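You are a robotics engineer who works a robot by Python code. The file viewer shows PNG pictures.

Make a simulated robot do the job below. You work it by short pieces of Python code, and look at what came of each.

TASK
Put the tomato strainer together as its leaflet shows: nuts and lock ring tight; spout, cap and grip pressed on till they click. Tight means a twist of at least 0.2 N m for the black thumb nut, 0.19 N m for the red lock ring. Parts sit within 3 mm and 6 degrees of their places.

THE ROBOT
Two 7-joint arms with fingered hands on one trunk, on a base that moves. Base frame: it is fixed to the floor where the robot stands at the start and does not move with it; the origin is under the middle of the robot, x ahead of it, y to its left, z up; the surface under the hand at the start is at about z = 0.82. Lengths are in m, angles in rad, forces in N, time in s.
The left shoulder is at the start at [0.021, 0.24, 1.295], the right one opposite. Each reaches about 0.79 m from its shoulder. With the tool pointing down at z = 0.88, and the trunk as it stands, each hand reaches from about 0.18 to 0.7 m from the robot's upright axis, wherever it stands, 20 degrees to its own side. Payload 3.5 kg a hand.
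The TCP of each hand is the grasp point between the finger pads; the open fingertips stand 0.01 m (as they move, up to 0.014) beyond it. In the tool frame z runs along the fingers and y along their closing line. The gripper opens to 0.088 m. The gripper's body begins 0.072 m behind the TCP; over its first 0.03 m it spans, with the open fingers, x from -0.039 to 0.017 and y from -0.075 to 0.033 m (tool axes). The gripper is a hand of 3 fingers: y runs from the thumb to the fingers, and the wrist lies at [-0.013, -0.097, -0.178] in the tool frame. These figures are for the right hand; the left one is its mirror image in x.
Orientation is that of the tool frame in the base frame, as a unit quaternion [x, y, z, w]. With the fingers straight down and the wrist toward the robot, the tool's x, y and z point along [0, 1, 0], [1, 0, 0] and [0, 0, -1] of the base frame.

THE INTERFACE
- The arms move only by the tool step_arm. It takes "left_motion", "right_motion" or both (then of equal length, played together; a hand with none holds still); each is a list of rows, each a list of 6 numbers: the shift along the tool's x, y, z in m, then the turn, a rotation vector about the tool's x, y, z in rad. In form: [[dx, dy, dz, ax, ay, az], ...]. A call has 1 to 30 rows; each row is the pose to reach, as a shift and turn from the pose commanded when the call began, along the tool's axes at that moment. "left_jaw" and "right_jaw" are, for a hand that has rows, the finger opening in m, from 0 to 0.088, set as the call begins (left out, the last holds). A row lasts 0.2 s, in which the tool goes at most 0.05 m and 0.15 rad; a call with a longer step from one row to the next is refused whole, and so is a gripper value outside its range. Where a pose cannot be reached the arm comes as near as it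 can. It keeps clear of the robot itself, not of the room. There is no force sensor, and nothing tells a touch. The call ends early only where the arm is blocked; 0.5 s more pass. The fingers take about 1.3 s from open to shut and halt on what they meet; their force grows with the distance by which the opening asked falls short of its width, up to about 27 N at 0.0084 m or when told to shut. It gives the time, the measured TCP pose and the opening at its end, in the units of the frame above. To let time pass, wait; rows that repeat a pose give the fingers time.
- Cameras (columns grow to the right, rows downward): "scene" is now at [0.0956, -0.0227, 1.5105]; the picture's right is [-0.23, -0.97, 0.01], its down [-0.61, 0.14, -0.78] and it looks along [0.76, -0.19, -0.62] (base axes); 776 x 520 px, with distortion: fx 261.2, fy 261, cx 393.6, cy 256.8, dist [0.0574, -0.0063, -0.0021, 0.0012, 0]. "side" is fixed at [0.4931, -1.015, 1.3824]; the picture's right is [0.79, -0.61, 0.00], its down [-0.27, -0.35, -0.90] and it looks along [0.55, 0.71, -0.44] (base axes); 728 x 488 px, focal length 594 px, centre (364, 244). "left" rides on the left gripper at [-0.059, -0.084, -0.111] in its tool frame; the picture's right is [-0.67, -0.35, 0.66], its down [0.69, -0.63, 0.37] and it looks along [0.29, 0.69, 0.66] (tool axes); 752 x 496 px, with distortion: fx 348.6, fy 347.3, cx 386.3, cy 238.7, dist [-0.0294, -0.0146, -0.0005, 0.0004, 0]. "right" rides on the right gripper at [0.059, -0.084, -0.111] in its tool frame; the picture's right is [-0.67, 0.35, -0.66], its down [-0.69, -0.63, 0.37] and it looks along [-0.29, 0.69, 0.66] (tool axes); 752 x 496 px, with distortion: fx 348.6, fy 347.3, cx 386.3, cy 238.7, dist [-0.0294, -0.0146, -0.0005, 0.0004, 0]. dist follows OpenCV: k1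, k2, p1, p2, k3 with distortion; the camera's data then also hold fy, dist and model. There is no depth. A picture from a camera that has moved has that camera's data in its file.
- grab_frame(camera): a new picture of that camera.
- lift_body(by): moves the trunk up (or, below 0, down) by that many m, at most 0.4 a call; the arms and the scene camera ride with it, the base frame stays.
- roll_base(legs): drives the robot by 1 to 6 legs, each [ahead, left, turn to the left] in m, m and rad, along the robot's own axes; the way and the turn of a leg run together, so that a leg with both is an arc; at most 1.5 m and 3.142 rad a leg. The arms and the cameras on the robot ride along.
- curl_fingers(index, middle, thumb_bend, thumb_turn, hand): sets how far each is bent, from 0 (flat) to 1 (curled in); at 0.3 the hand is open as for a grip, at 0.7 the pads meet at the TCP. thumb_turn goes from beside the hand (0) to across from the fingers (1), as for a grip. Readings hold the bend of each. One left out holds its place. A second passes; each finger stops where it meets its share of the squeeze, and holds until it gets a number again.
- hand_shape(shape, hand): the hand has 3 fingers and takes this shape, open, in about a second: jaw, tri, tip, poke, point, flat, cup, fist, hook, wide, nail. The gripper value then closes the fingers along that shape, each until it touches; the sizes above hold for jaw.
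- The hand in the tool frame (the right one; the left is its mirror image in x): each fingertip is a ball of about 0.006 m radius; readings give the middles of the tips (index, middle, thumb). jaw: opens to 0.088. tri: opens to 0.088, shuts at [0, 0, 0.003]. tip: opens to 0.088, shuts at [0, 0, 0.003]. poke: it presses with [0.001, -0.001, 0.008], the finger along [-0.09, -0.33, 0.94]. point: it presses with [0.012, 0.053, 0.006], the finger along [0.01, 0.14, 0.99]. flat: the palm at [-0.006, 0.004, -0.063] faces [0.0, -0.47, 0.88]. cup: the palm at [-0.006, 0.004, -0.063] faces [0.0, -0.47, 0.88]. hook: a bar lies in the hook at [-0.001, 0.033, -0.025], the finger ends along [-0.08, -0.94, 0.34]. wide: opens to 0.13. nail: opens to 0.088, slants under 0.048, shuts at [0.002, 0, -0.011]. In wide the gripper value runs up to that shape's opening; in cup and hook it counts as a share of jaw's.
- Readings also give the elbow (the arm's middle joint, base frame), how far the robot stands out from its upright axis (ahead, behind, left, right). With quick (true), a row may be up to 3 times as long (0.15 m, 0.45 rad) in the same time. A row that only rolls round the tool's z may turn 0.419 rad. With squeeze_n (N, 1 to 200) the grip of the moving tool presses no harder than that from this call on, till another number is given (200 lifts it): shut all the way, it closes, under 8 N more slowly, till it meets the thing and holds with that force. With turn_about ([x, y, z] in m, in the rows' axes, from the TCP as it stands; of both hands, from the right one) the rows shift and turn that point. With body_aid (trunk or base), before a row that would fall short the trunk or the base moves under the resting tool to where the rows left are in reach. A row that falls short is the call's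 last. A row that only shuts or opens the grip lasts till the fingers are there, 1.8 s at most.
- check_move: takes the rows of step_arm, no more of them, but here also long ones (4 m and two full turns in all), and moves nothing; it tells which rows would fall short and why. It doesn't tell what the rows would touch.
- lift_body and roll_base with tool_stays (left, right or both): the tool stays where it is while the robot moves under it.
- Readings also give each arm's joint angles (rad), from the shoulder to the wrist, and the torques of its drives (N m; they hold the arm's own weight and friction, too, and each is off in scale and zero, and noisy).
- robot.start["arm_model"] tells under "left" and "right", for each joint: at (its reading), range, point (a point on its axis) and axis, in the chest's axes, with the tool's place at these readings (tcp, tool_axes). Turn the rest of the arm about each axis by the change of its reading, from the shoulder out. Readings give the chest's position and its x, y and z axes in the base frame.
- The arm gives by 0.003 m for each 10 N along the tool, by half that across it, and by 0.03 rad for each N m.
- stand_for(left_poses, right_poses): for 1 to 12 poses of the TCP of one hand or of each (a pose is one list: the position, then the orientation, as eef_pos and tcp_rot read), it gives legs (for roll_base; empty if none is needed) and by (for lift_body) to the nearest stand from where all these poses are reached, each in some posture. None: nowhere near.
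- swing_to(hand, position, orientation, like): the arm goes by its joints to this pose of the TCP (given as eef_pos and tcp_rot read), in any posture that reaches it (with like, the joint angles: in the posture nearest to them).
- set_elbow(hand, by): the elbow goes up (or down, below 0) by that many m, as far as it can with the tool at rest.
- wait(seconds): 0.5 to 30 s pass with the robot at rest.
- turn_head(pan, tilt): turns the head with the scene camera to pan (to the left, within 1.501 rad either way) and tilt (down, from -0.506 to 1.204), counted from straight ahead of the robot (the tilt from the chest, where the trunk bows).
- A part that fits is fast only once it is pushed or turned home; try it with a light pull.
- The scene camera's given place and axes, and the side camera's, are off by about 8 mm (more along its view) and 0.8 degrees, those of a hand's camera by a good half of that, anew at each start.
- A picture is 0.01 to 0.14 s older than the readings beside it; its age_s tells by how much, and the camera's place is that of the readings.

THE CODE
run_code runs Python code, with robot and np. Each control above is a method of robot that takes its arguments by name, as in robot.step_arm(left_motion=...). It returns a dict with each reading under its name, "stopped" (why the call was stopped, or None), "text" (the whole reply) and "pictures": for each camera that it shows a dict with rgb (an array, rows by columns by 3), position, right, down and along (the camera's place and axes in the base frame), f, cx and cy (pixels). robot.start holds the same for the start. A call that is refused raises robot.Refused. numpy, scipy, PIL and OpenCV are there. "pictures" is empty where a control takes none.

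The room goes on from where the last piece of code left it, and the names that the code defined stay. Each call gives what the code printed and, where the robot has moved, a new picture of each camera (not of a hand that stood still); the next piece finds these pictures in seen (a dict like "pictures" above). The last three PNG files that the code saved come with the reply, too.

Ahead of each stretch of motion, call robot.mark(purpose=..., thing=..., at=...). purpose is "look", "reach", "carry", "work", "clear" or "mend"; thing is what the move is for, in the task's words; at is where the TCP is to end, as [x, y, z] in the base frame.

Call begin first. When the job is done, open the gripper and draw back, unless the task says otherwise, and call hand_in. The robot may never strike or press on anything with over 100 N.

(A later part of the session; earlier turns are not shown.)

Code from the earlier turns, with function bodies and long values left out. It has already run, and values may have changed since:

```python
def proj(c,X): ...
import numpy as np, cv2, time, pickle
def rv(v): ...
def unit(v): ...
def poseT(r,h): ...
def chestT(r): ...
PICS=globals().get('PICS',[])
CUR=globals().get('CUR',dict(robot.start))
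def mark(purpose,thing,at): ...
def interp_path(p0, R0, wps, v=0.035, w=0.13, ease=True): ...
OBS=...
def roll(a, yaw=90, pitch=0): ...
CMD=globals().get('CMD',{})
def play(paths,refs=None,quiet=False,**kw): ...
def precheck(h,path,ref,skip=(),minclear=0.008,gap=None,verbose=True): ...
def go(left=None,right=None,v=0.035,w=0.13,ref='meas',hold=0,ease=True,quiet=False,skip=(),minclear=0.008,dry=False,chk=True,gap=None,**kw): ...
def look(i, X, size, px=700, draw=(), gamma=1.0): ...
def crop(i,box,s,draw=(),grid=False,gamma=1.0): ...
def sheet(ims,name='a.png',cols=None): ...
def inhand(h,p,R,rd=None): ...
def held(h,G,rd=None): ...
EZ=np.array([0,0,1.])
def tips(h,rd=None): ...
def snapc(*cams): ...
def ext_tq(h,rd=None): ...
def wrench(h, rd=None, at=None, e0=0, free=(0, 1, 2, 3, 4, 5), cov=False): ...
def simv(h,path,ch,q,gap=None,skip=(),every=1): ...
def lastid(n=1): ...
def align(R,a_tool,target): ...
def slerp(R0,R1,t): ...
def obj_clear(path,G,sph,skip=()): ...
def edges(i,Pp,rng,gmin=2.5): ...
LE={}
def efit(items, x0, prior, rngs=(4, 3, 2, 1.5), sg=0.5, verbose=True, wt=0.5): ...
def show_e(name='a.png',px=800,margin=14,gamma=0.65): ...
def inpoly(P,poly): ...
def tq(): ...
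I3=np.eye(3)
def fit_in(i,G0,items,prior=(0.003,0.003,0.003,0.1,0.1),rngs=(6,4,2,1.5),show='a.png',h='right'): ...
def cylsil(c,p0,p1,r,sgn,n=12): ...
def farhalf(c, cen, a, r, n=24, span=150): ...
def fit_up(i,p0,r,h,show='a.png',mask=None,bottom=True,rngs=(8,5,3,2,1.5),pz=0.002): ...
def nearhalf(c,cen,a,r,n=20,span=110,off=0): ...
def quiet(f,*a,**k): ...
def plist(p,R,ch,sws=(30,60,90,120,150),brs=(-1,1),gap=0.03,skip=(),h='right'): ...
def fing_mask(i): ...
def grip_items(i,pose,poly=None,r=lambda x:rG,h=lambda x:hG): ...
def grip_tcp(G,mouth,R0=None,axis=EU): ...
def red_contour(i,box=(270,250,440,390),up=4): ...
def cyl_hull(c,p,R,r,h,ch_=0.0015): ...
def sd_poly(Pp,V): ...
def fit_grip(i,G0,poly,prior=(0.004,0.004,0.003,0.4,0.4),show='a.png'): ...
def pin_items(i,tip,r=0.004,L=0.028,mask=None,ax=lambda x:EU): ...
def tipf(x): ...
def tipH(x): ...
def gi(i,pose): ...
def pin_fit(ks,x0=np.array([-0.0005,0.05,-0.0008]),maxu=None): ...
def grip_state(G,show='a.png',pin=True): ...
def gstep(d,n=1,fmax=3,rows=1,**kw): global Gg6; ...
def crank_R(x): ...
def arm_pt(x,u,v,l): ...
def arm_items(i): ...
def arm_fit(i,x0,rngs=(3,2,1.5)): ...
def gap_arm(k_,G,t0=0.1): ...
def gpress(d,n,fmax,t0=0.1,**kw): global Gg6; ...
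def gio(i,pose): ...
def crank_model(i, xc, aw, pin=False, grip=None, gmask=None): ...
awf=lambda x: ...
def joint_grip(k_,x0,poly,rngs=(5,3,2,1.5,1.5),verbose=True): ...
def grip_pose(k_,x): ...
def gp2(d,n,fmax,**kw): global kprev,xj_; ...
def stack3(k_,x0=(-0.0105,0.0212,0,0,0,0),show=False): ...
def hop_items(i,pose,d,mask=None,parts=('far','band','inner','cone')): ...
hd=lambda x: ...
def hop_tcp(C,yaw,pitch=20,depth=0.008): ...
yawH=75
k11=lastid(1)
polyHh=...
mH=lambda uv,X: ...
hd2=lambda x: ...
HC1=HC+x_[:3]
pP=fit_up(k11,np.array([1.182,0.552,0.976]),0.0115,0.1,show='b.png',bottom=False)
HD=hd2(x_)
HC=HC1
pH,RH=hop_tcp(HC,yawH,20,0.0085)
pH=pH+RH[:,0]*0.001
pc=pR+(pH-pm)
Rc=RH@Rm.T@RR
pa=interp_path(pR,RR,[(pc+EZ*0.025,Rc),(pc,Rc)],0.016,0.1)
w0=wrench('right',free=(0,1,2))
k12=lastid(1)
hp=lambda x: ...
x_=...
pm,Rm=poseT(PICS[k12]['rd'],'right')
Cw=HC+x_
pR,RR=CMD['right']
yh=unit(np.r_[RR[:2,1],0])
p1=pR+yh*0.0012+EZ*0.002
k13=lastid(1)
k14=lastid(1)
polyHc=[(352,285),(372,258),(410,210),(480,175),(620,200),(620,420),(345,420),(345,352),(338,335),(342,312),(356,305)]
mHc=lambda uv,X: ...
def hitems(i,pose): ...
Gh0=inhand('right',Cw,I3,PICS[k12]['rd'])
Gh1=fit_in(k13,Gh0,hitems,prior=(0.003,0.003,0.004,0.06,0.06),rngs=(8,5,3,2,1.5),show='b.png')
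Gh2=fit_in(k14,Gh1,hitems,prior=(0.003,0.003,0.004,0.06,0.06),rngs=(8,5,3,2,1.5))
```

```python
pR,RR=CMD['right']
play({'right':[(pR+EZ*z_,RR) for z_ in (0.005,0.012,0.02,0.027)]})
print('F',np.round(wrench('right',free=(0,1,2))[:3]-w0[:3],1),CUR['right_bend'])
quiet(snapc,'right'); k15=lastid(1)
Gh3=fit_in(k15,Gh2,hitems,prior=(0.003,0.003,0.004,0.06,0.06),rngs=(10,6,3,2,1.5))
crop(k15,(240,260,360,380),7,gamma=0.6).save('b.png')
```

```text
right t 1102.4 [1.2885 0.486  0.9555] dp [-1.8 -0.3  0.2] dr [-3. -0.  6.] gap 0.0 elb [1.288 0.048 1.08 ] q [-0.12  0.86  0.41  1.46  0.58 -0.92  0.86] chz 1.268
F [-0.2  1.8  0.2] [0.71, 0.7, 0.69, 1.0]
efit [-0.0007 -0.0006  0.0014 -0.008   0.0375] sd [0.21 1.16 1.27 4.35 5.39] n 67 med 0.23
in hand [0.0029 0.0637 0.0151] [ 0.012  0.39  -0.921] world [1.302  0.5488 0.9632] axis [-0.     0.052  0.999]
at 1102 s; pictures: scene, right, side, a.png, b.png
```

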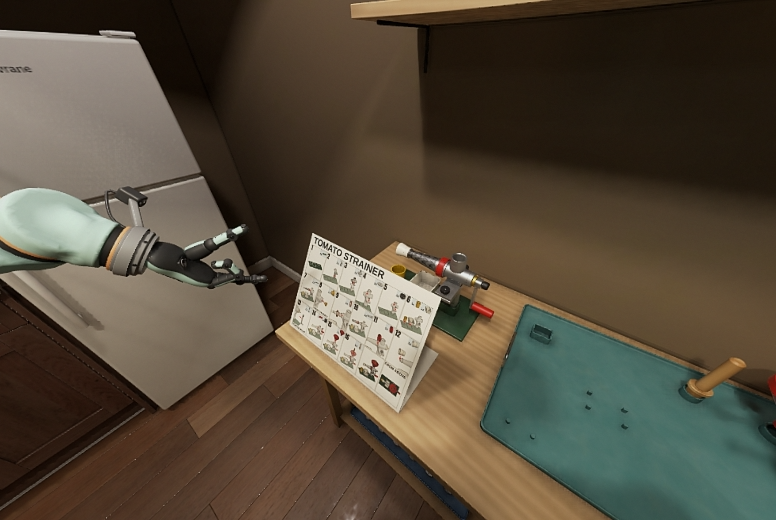

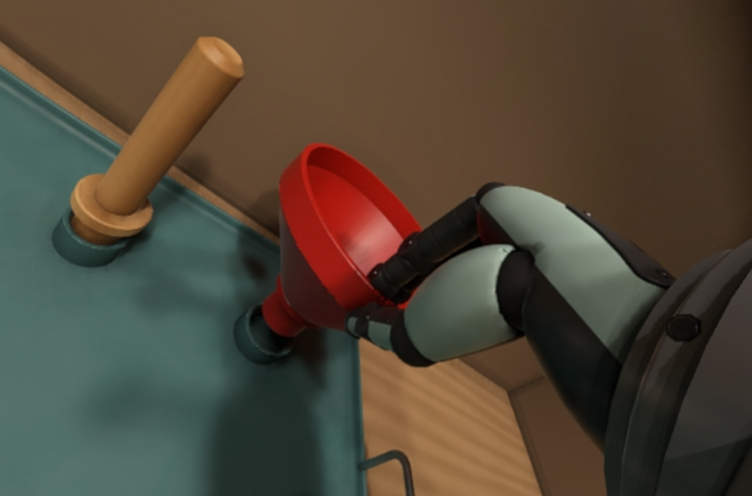

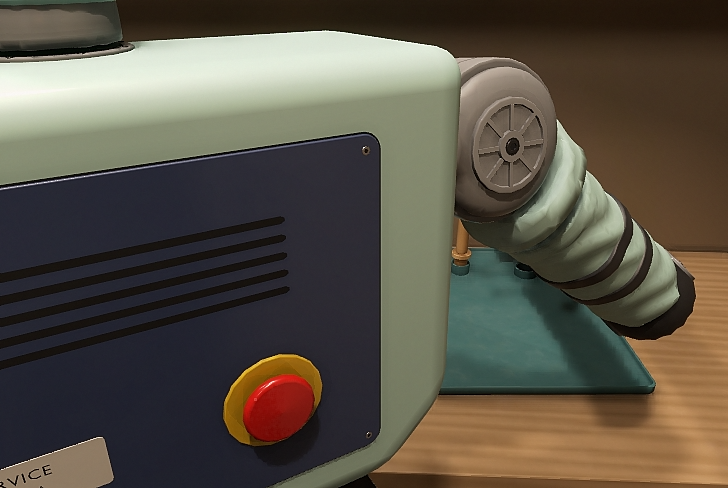

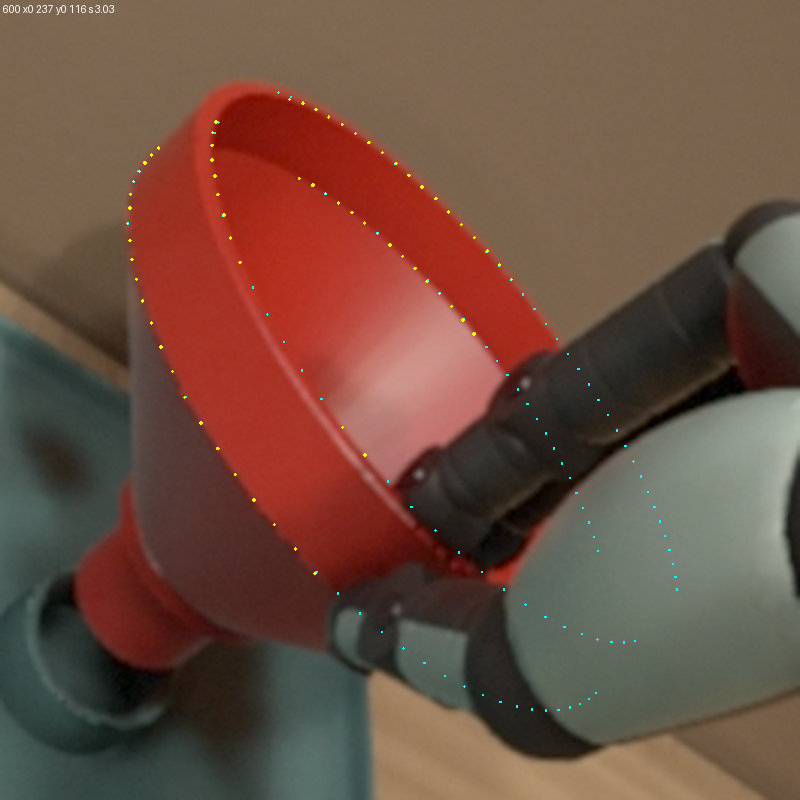

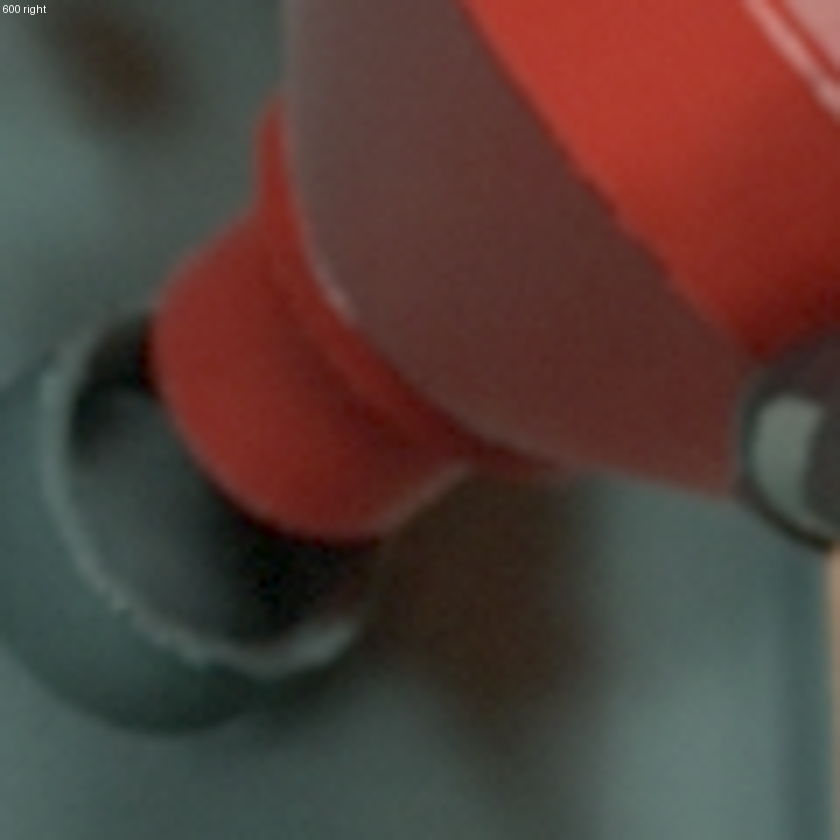

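```python
def stem_items(i,pose,d,mask=None):
    c=PICS[i]; P=lambda x:pose(x)[0]; A=lambda x:pose(x)[1][:,2]
    it=[(i,(lambda x,s=s:cylsil(c,P(x)-A(x)*(d(x)['L']-0.002),P(x)-A(x)*(d(x)['L']-0.012),d(x)['rs'],s,8)),mask) for s in (1,-1)]
    it.append((i,lambda x:nearhalf(c,P(x)-A(x)*d(x)['L'],A(x),d(x)['rs'],24,150),mask))
    return it
rd_=PICS[k15]['rd']; Gx_=lambda x:held('right',(Gh3[0]+x[:3],Gh3[1]@rv(np.r_[x[3:5],0])),rd_)
sd_=lambda x:{'L':0.1005+x[5],'rs':0.0178+x[6]}
x_=efit(hitems(k15,Gx_)+stem_items(k15,Gx_,sd_),np.zeros(7),(0.002,0.002,0.002,0.02,0.02,0.001,0.002),rngs=(4,3,2,1.5)); show_e('a.png'); SD=sd_(x_); print(SD)
Gh3=(Gh3[0]+x_[:3],Gh3[1]@rv(np.r_[x_[3:5],0]))
for k_ in ('hopperA','hopperB','hopperM'): OBS.pop(k_,None)
OBS['hholder']=('c',[1.3068,0.5487,0.82],[1.3068,0.5487,0.842],0.024)
sphH=[np.r_[0.06*np.cos(t_),0.06*np.sin(t_),-0.009,0.012] for t_ in np.linspace(0,2*np.pi,16,endpoint=False)]+[np.r_[0,0,-0.03,0.043],np.r_[0,0,-0.055,0.028],np.r_[0,0,-0.088,0.022]]
NECK=np.array([0.617,0.445,1.0464])
def hop_place(G,stem,R0,axis=EZ):
    Rt=align(R0,G[1][:,2],axis); return np.array(stem)+axis*SD['L']-Rt@G[0],Rt
ch=chestT(CUR); qR=np.array(CUR['right_joint angles']); pR,RR=CMD['right']
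p_n,R_n=hop_place(Gh3,NECK+EZ*0.025+np.array([0.01,-0.005,0]),roll(0,125,23)); print(np.round(p_n,3))
wps=[(pR+np.array([-0.02,-0.03,0.06]),RR),(np.array([1.18,0.41,1.10]),slerp(RR,R_n,0.25)),(np.array([0.78,0.385,1.175]),slerp(RR,R_n,0.9)),(p_n,R_n)]
pa=interp_path(pR,RR,wps,0.034,0.1); print(len(pa)); simv('right',pa,ch,qR,0.004,(),3); print(obj_clear(pa,Gh3,sphH))
```

```text
efit [ 0.0002  0.0008  0.0011  0.004   0.0077  0.0002 -0.0009] sd [0.19 0.62 0.6  2.34 3.23 0.56 0.2 ] n 107 med 0.18
{'L': np.float64(0.10068682281216101), 'rs': np.float64(0.016922117013162218)}
[0.667 0.388 1.162]
23
0 [1.286 0.479 0.969] e 0.000 [-0.13  0.87  0.43  1.52  0.6  -0.97  0.89] m j4 1.00 sw 51 pusher/finger 98 hholder/finger 127
3 [1.24  0.441 1.044] e 0.000 [-0.23  0.9   0.53  1.87  0.77 -1.27  1.  ] m j4 0.65 sw 54 pusher/finger 117 pusherB/finger 194
6 [1.169 0.409 1.102] e 0.000 [-0.23  0.98  0.56  2.1   0.96 -1.46  1.08] m j4 0.41 sw 54 pusher/finger 168 table/upper 235
9 [1.072 0.403 1.12 ] e 0.000 [-0.03  1.04  0.34  2.2   0.99 -1.59  1.23] m j4 0.32 sw 54 pusher/finger 209 table/upper 242
12 [0.975 0.397 1.138] e 0.000 [ 0.26  1.04  0.07  2.21  1.02 -1.71  1.34] m j4 0.30 sw 54 tray/upper 247 wall/finger 248
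15 [0.878 0.391 1.157] e 0.000 [ 0.56  0.93 -0.18  2.14  1.02 -1.8   1.37] m j4 0.37 sw 54 cap/finger 221 leaflet/cam 229
18 [0.781 0.385 1.175] e 0.000 [ 0.81  0.77 -0.35  1.99  0.99 -1.79  1.32] m j4 0.53 sw 51 leaflet/thumb 184 cap/finger 185
21 [0.684 0.387 1.164] e 0.000 [ 0.97  0.59 -0.5   1.72  0.84 -1.64  1.24] m j4 0.79 sw 51 hNeck/finger 124 leaflet/cam 137
22 [0.667 0.388 1.162] e 0.000 [ 1.    0.56 -0.52  1.67  0.81 -1.61  1.22] m j4 0.85 sw 51 hNeck/finger 118 leaflet/cam 133
hNeck 16 hholder 25 pusher 33
at 1102 s; pictures: a.png
```

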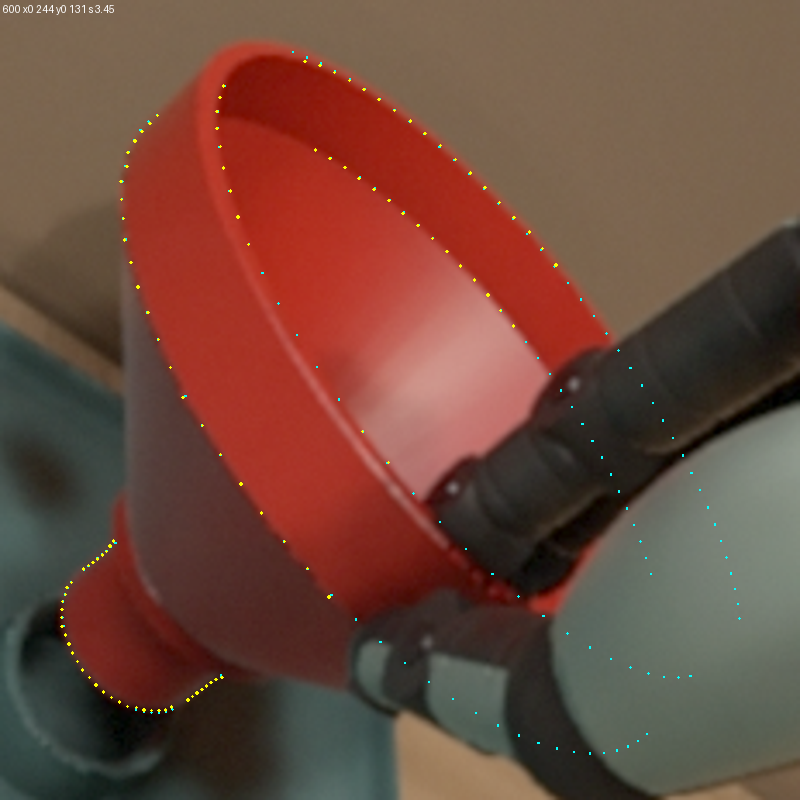

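```python
p_n,R_n=hop_place(Gh3,NECK+EZ*0.03+np.array([0.006,-0.003,0]),roll(0,125,23))
wps=[(pR+np.array([-0.012,-0.03,0.06]),RR),(np.array([1.19,0.405,1.11]),slerp(RR,R_n,0.25)),(np.array([0.78,0.385,1.18]),slerp(RR,R_n,0.9)),(p_n,R_n)]
mark('carry','red hopper',hop_place(Gh3,NECK-EZ*0.021,R_n)[0])
go(right=wps,v=0.032,w=0.1,ref='cmd',gap=0.004)
quiet(snapc,'right'); k16=lastid(1)
def hfull(i,pose): return hitems(i,pose)+stem_items(i,pose,lambda x:SD)
Gh4=fit_in(k16,Gh3,hitems,prior=(0.003,0.003,0.004,0.06,0.06),rngs=(10,6,3,2,1.5))
crop(k16,(180,250,380,450),4.5,gamma=0.6).save('b.png')
```

```text
right n 25 err 0.0000 margin j4 0.29 | q [ 1.04  0.57 -0.56  1.65  0.83 -1.59  1.24] elb [1.018 0.223 1.165] | pusher/finger 99 hNeck/finger 121 hholder/finger 126 tray/thumb 130
right t 1108.5 [0.6617 0.3884 1.1668] dp [-1.5 -1.5 -0.2] dr [-1. -8.  2.] gap 0.0 elb [1.018 0.226 1.167] q [ 1.04  0.58 -0.56  1.66  0.85 -1.62  1.26] chz 1.268
efit [-0.0075  0.0004 -0.0018 -0.0002 -0.0636] sd [0.21 1.28 1.48 5.14 6.94] n 59 med 0.17
in hand [-0.0044  0.0649  0.0144] [ 0.065  0.373 -0.926] world [0.627  0.4458 1.1783] axis [-0.048 -0.049  0.998]
at 1109 s; pictures: scene, right, left, side, a.png, b.png
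```

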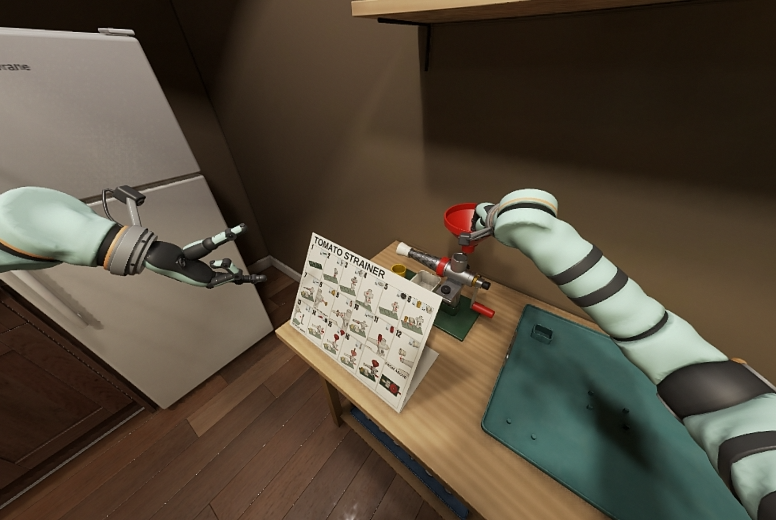

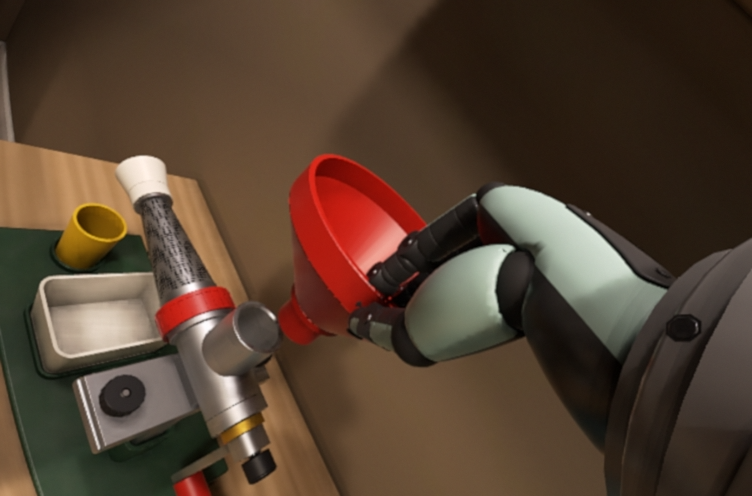

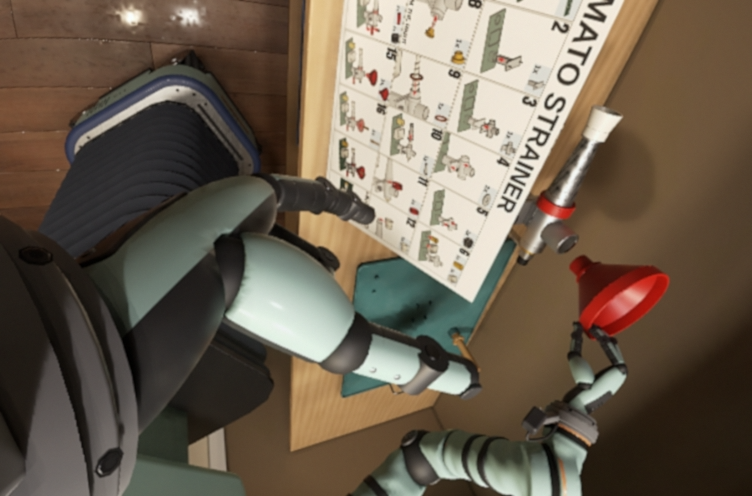

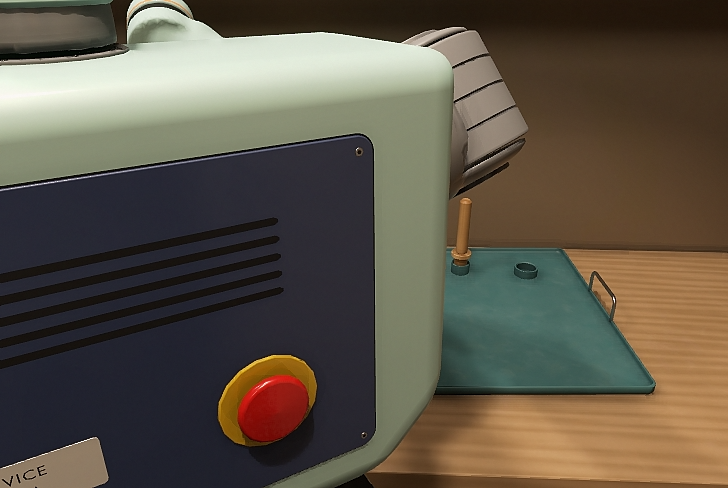

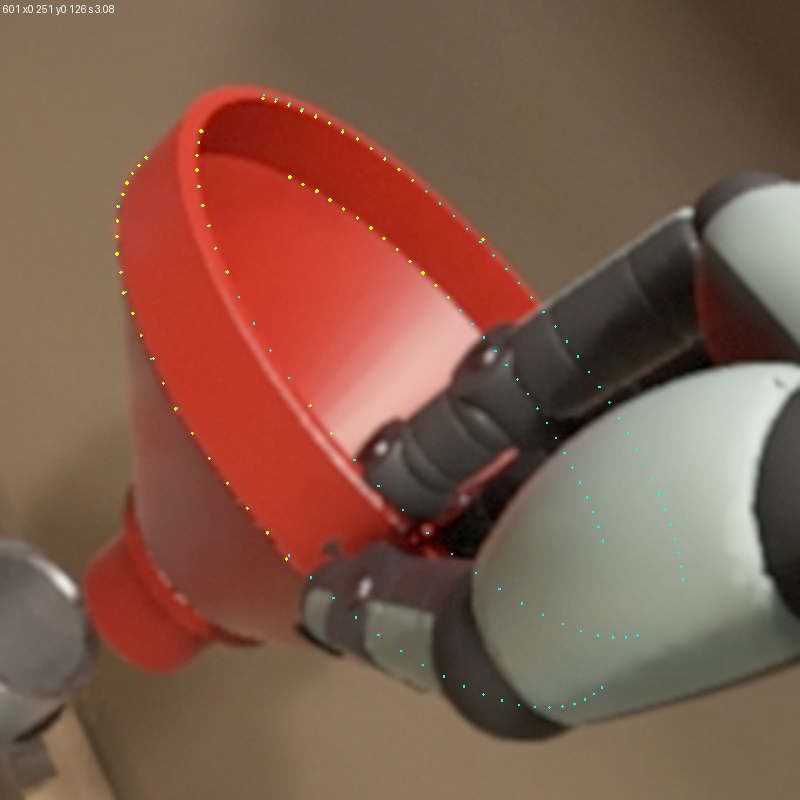

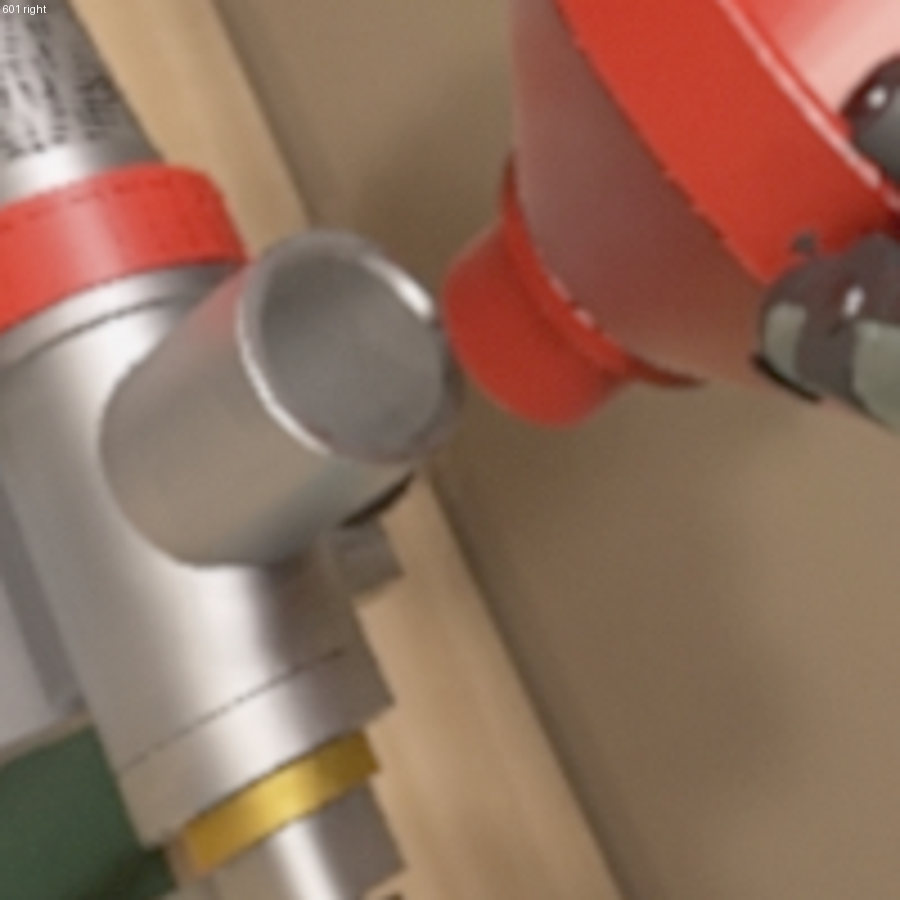

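```python
def neck_items(i,cen,mask=None,ro=0.0219,top=True):
    c=PICS[i]
    it=[(i,(lambda x,s=s:cylsil(c,cen(x)-EZ*0.003,cen(x)-EZ*0.022,ro,s,10)),mask) for s in (1,-1)]
    if top: it.append((i,lambda x:farhalf(c,cen(x)-EZ*0.0003,EZ,ro-0.0002,24,160),mask))
    return it
quiet(snapc,'left'); kL=lastid(1)
Gh4=fit_in(k16,Gh4,hfull,prior=(0.002,0.002,0.002,0.02,0.02),rngs=(3,2,1.5),show='c.png')
ph,Rh=held('right',Gh4,PICS[k16]['rd']); stem=ph-Rh[:,2]*SD['L']; print('stem',np.round(stem,4),np.round(Rh[:,2],3))
xn_=efit(neck_items(k16,lambda x:NECK+x,mask=lambda uv,X:uv[:,0]<277),np.zeros(3),(0.003,0.003,0.0015),rngs=(4,3,2,1.5)); nk=NECK+xn_; print('neck',np.round(nk,4)); show_e('a.png',px=600)
# left camera: shift of each, across its ray
xl1=efit(neck_items(kL,lambda x:nk+x),np.zeros(3),(0.004,0.004,0.004),rngs=(4,3,2,1.5)); it1=LE['items']
xl2=efit(stem_items(kL,lambda x:(ph+x,Rh),lambda x:SD)+hop_items(kL,lambda x:(ph+x,Rh),lambda x:HD,parts=('far','band')),xl1,(0.004,0.004,0.004),rngs=(4,3,2,1.5)); show_e('b.png',px=600)
rl=unit(nk-PICS[kL]['position']); d_=xl2-xl1; print('left ray',np.round(rl,2),'right ray',np.round(unit(nk-PICS[k16]['position']),2),'disagreement across left ray',np.round((d_-rl*(d_@rl))*1000,1))
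```

```text
efit [-0.0001  0.001   0.0015  0.0066  0.0095] sd [0.21 0.34 0.43 2.56 2.81] n 89 med 0.28
in hand [-0.0045  0.0659  0.0159] [ 0.054  0.369 -0.928] world [0.6262 0.4471 1.1773] axis [-0.037 -0.046  0.998]
stem [0.63   0.4518 1.0768] [-0.037 -0.046  0.998]
efit [-0.0007  0.0003  0.0008] sd [0.42 1.11 1.02] n 29 med 0.20
neck [0.6163 0.4453 1.0472]
efit [-0.0006 -0.0008  0.0004] sd [1.84 3.05 1.63] n 38 med 0.27
efit [ 0.0014 -0.0007 -0.0008] sd [1.09 1.67 0.6 ] n 109 med 0.45
left ray [ 0.47  0.78 -0.42] right ray [-0.23  0.68 -0.69] disagreement across left ray [ 1.3 -1.1 -0.6]
at 1109 s; pictures: c.png, a.png, b.png
```

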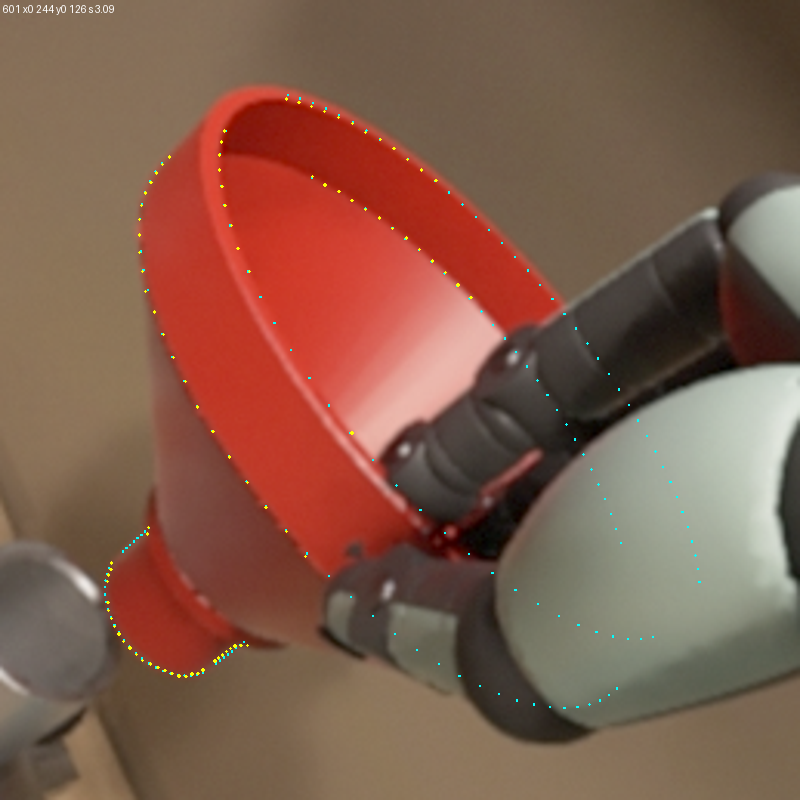

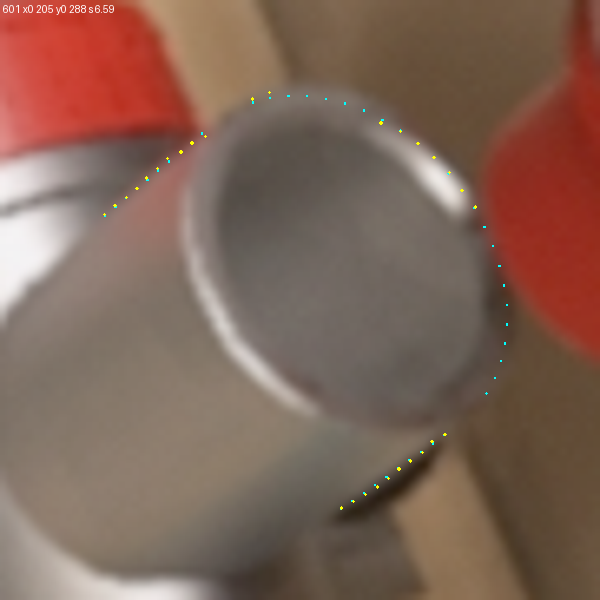

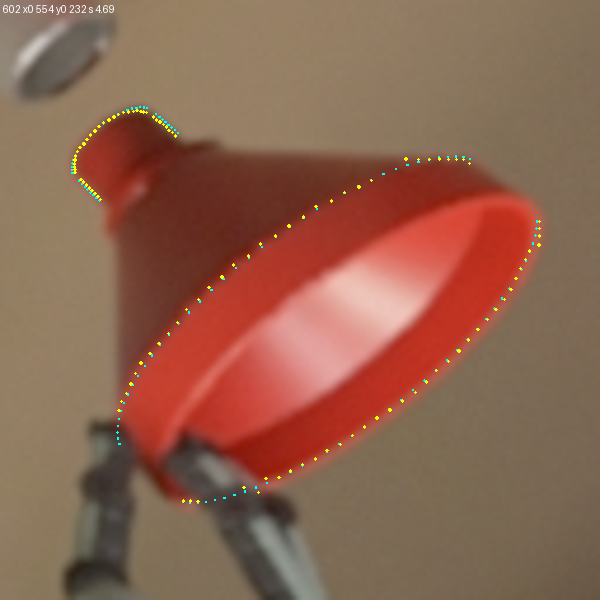

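```python
pm,Rm=poseT(PICS[k16]['rd'],'right'); pR,RR=CMD['right']
p_,R_=hop_place(Gh4,nk+np.array([-0.0005,0.0007,0.005]),Rm)
pc=pR+(p_-pm); Rc=R_@Rm.T@RR
pa=interp_path(pR,RR,[(pc+EZ*0.008,Rc),(pc,Rc)],0.012,0.05); print(len(pa))
precheck('right',pa,CMD['right'],(),0.01,0.004)
play({'right':pa})
w0=wrench('right',free=(0,1,2))
def hop_state(G,left=True):
    quiet(snapc,*(('right','left') if left else ('right',))); ids_=lastid(2) if left else [lastid(1)]; k_=ids_[0]
    G=quiet(fit_in,k_,G,hitems,prior=(0.002,0.002,0.002,0.04,0.04),rngs=(6,3,2,1.5),show='c.png')
    return G,ids_
Gh5,(k17,kL)=hop_state(Gh4)
Gh5=fit_in(k17,Gh5,hfull,prior=(0.002,0.002,0.002,0.02,0.02),rngs=(3,2,1.5),show='c.png')
ph,Rh=held('right',Gh5,PICS[k17]['rd']); stem=ph-Rh[:,2]*SD['L']
xn_=efit(neck_items(k17,lambda x:nk+x,top=False)+[(k17,lambda x:nearhalf(PICS[k17],nk+x,EZ,0.0205,20,130),None)],np.zeros(3),(0.002,0.002,0.001),rngs=(3,2,1.5)); nk2=nk+xn_; show_e('a.png',px=700)
print('stem-neck',np.round((stem-nk2)*1000,1),np.round(Rh[:,2],3))
look(kL,nk2,0.09,px=700,gamma=0.6).save('b.png')
```

```text
4
right n 4 err 0.0000 margin j4 0.86 | q [ 1.01  0.56 -0.57  1.62  0.81 -1.52  1.26] elb [1.015 0.219 1.154] | hNeck/finger 97 leaflet/cam 119 hTube/finger 130 ring/finger 138
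right t 1109.8 [0.6513 0.3887 1.144 ] dp [-1.1  0.4  0. ] dr [0. 0. 1.] gap 0.0 elb [1.019 0.219 1.151] q [ 1.01  0.55 -0.57  1.62  0.8  -1.53  1.26] chz 1.268
efit [0.0001 0.0004 0.0006 0.0027 0.0058] sd [0.21 0.32 0.39 2.52 2.39] n 91 med 0.21
in hand [-0.0035  0.0661  0.0159] [ 0.062  0.366 -0.929] world [0.6154 0.4448 1.1537] axis [ 0.003 -0.009  1.   ]
efit [-0.0002 -0.0006  0.0003] sd [0.3  0.8  0.81] n 35 med 0.27
stem-neck [-1.   1.   5.5] [ 0.003 -0.009  1.   ]
at 1110 s; pictures: scene, right, side, c.png, a.png, b.png
```

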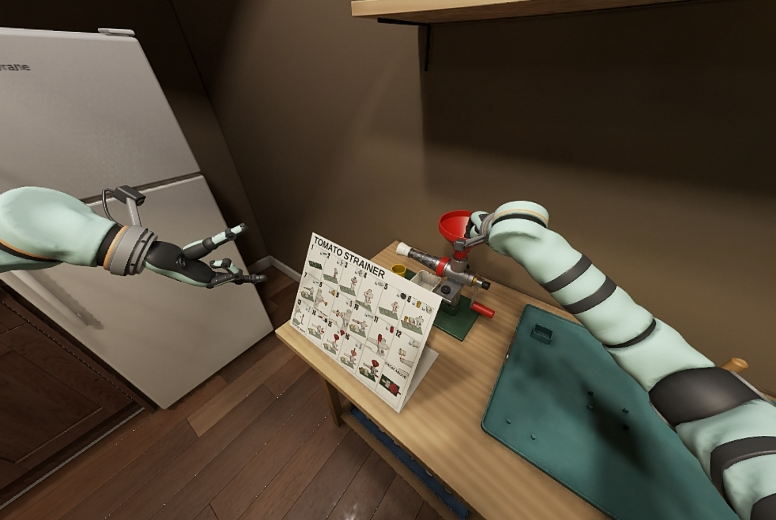

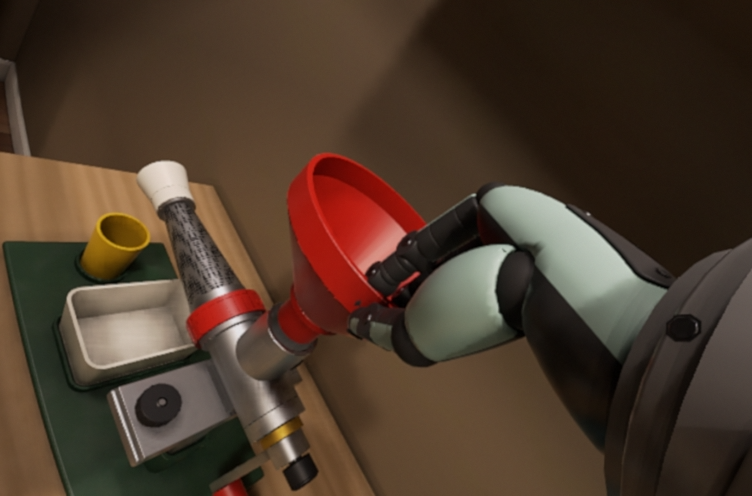

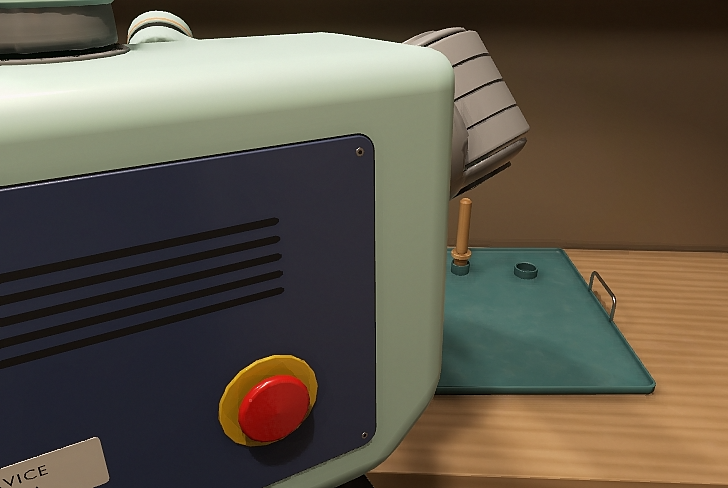

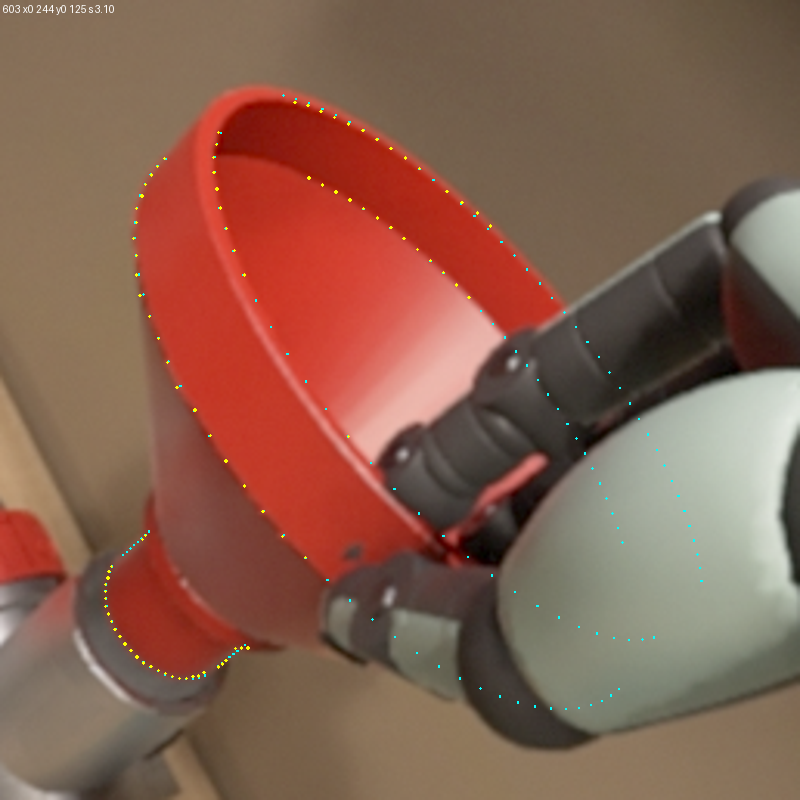

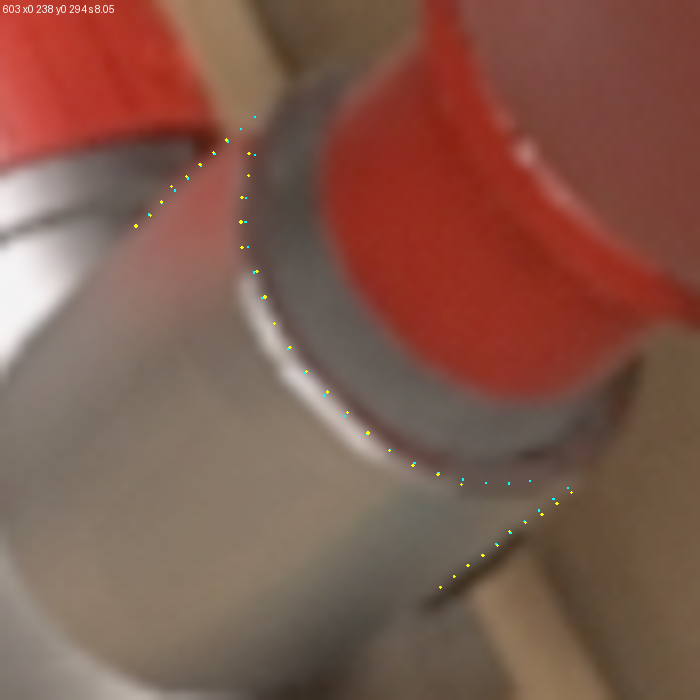

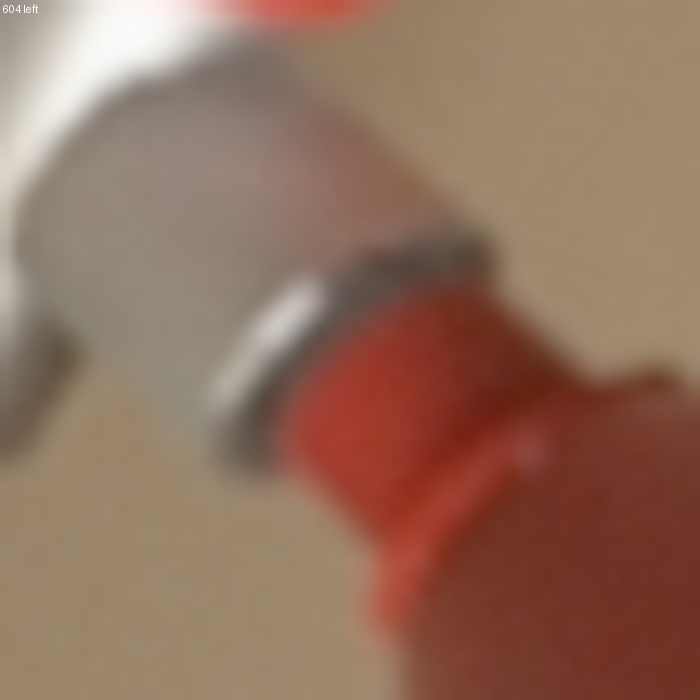

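```python
def hdown(d,rows=2):
    global Gh5
    pR,RR=CMD['right']
    quiet(play,{'right':[(pR+np.r_[np.array(d[:2]),d[2]*(j+1)/rows],RR) for j in range(rows)]})
    F=wrench('right',free=(0,1,2))[:3]-w0[:3]
    Gh5,(k_,kl_)=hop_state(Gh5)
    ph,Rh=held('right',Gh5,PICS[k_]['rd']); print(k_,'F',np.round(F,1),'rim',np.round(ph,4),'axis',np.round(Rh[:,2],3),'stem-neck',np.round((ph-Rh[:,2]*SD['L']-nk2)*1000,1))
    sheet([look(k_,nk2,0.09,px=600,gamma=0.6),look(kl_,nk2,0.09,px=600,gamma=0.6)],'b.png',2)
    return F
F=hdown([0.0009,-0.0006,-0.0095],3)
```

```text
605 F [ 0.9 -1.5  1.1] rim [0.6177 0.4456 1.1443] axis [ 0.    -0.041  0.999] stem-neck [ 1.6  5.  -3.8]
at 1111 s; pictures: scene, right, side, c.png, b.png
```

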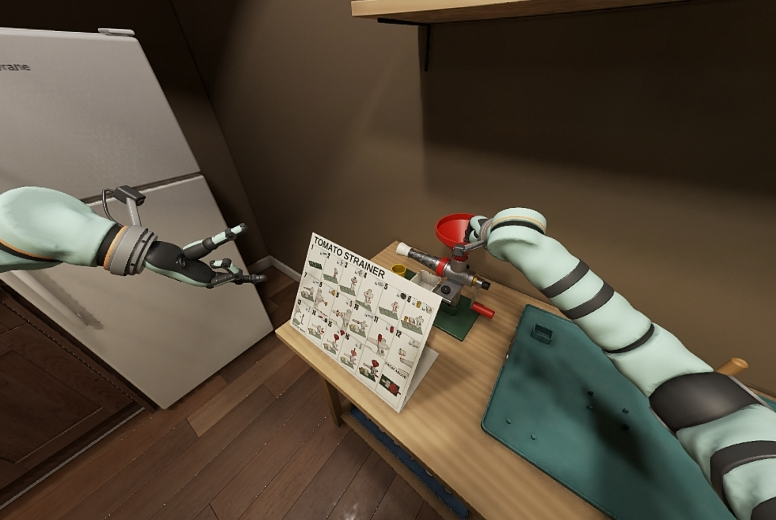

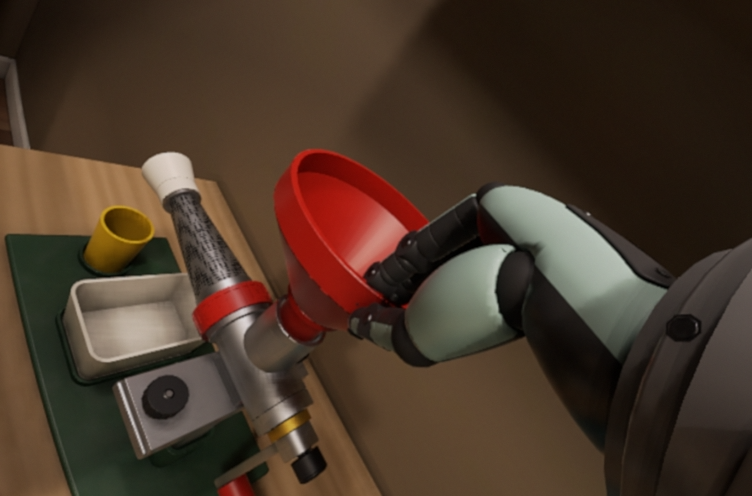

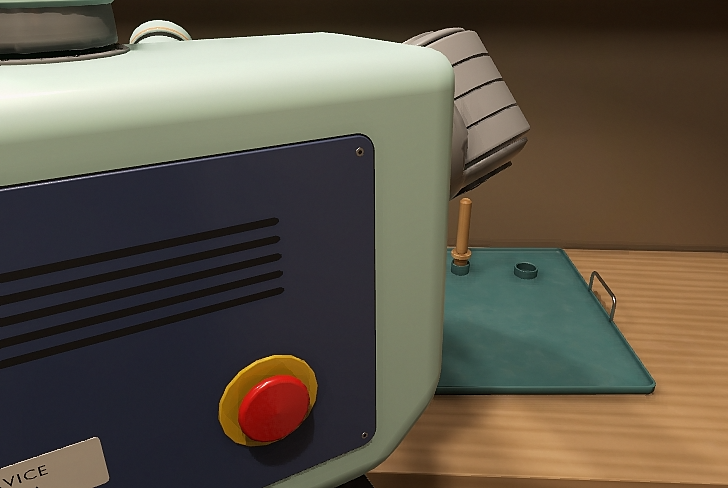

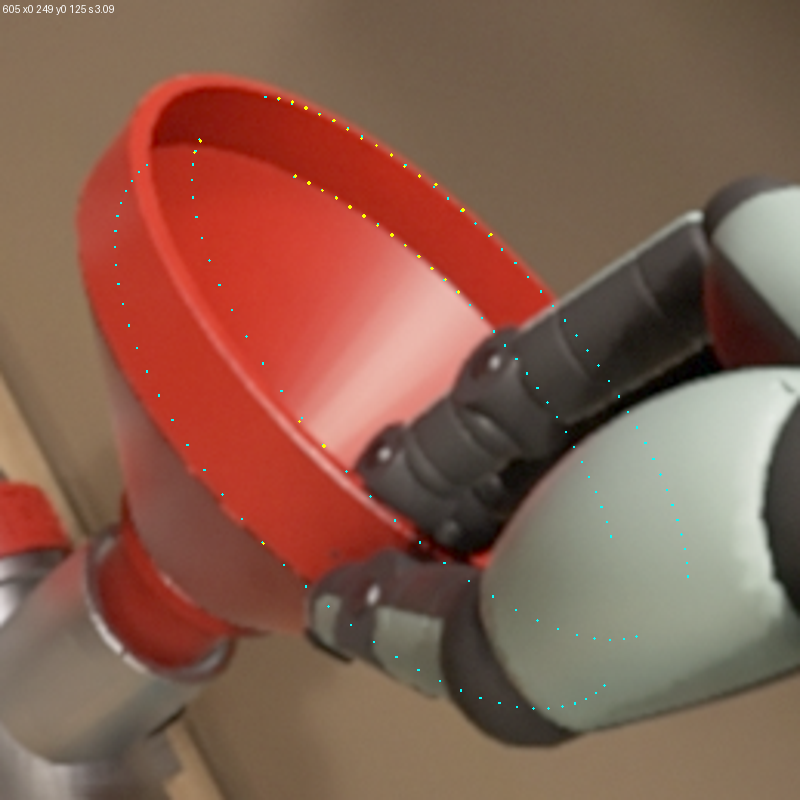

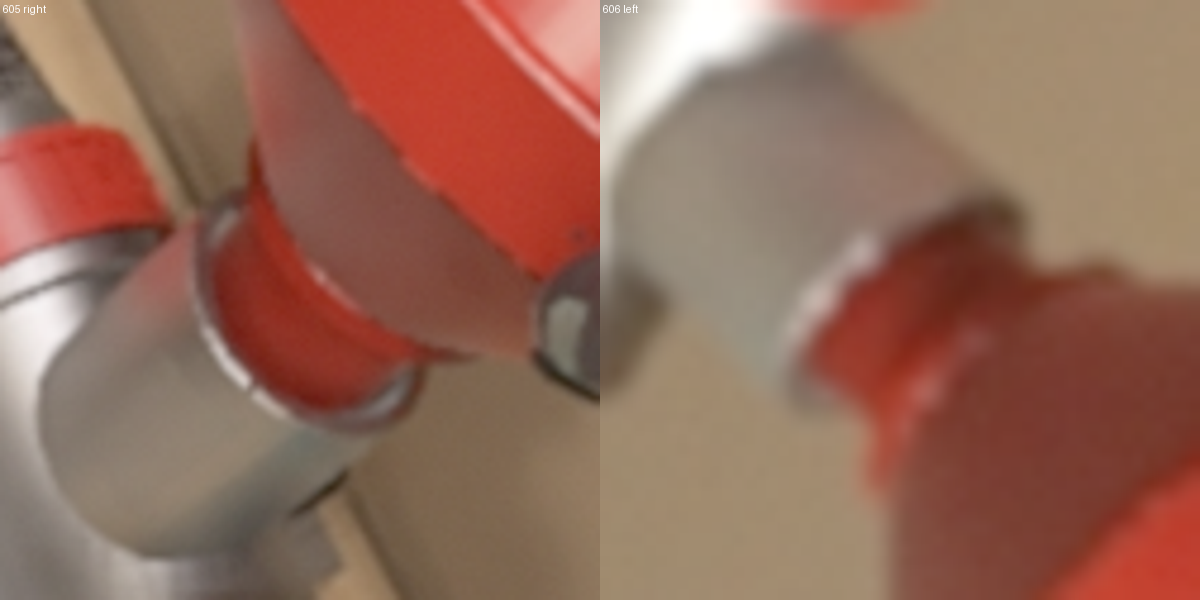

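```python
k_=605
G0_=(Gh5[0]+np.array([0.008,0,0]),Gh5[1])
Gh6=fit_in(k_,G0_,hitems,prior=(0.005,0.003,0.004,0.1,0.1),rngs=(14,8,5,3,2,1.5),show='a.png')
ph,Rh=held('right',Gh6,PICS[k_]['rd'])
xn_=efit(neck_items(k_,lambda x:nk+x,top=False)+[(k_,lambda x:nearhalf(PICS[k_],nk+x,EZ,0.0205,20,130),None)],np.zeros(3),(0.002,0.002,0.001),rngs=(3,2,1.5)); nk2=nk+xn_
print('rim-neck',np.round((ph-nk2)*1000,1),'axis',np.round(Rh[:,2],3),'stem-neck',np.round((ph-Rh[:,2]*SD['L']-nk2)*1000,1))
p_,R_=poseT(CUR,'right'); print(np.round((np.array(tips('right',CUR))-p_)@R_*1000,1),CUR['right_bend'])
```

```text
efit [-0.0005 -0.0001 -0.0007 -0.0325 -0.0522] sd [0.2  1.2  1.42 4.92 6.38] n 64 med 0.18
in hand [0.0038 0.0658 0.015 ] [ 0.14   0.355 -0.924] world [0.6118 0.441  1.1454] axis [-0.058 -0.06   0.996]
efit [0.0006 0.0013 0.0008] sd [0.37 0.85 0.82] n 36 med 0.45
rim-neck [-5.1 -5.6 97.4] axis [-0.058 -0.06   0.996] stem-neck [ 0.8  0.4 -2.9]
[[ 6.8  3.2  2.6]
 [-5.6  4.6  3.1]
 [-1.2 -4.6  1.6]] [0.7, 0.7, 0.69, 1.0]
at 1111 s; pictures: a.png
```

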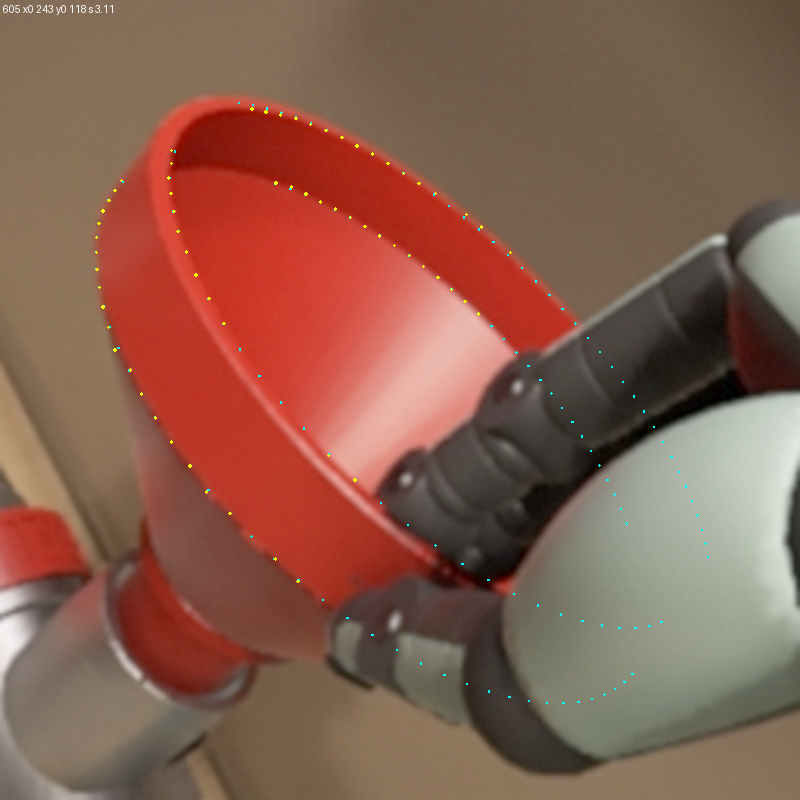

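```python
Gh5=Gh6
pm,Rm=poseT(PICS[605]['rd'],'right'); pR,RR=CMD['right']
p_,R_=hop_place(Gh5,nk2+np.array([0.0,0.0,-0.008]),Rm)
pc=pR+(p_-pm); Rc=R_@Rm.T@RR; print(np.round((pc-pR)*1000,1))
quiet(play,{'right':[(pR+(pc-pR)*t_,slerp(RR,Rc,t_)) for t_ in (0.35,0.7,1.0)]})
def hop_state(G,left=True):
    quiet(snapc,'right','left'); ids_=lastid(2); k_=ids_[0]; best=None
    for dx in (0,-0.005,0.005):
        g=quiet(fit_in,k_,(G[0]+np.array([dx,0,0]),G[1]),hitems,prior=(0.004,0.002,0.003,0.07,0.07),rngs=(9,6,3,2,1.5),show='c.png')
        n_=sum(int(np.sum(e[-1])) if False else len(e[1]) for e in LE['E']) if False else None
        it=hitems(k_,lambda x:held('right',g,PICS[k_]['rd'])); sc=0
        for (i_,f_,m_) in it:
            X_=f_(np.zeros(5)); uv=proj(PICS[k_],X_); ok=m_(uv,X_); e_=edges(k_,uv,1.2); sc+=int(np.sum(np.array(e_[-1],bool)&ok))
        if best is None or sc>best[0]: best=(sc,g)
    G=quiet(fit_in,k_,best[1],hitems,prior=(0.002,0.002,0.002,0.04,0.04),rngs=(2,1.5),show='c.png')
    return G,ids_
e_=edges(605,proj(PICS[605],farhalf(PICS[605],ph,Rh[:,2],0.068,10,100)),1.5); print([np.array(z_).shape for z_ in e_],[np.array(z_).dtype for z_ in e_])
```

```text
[ 4.5  5.  -3.9]
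[(10, 2), (10, 2), (10,)] [dtype('float64'), dtype('float64'), dtype('bool')]
at 1112 s; pictures: scene, right, side
```

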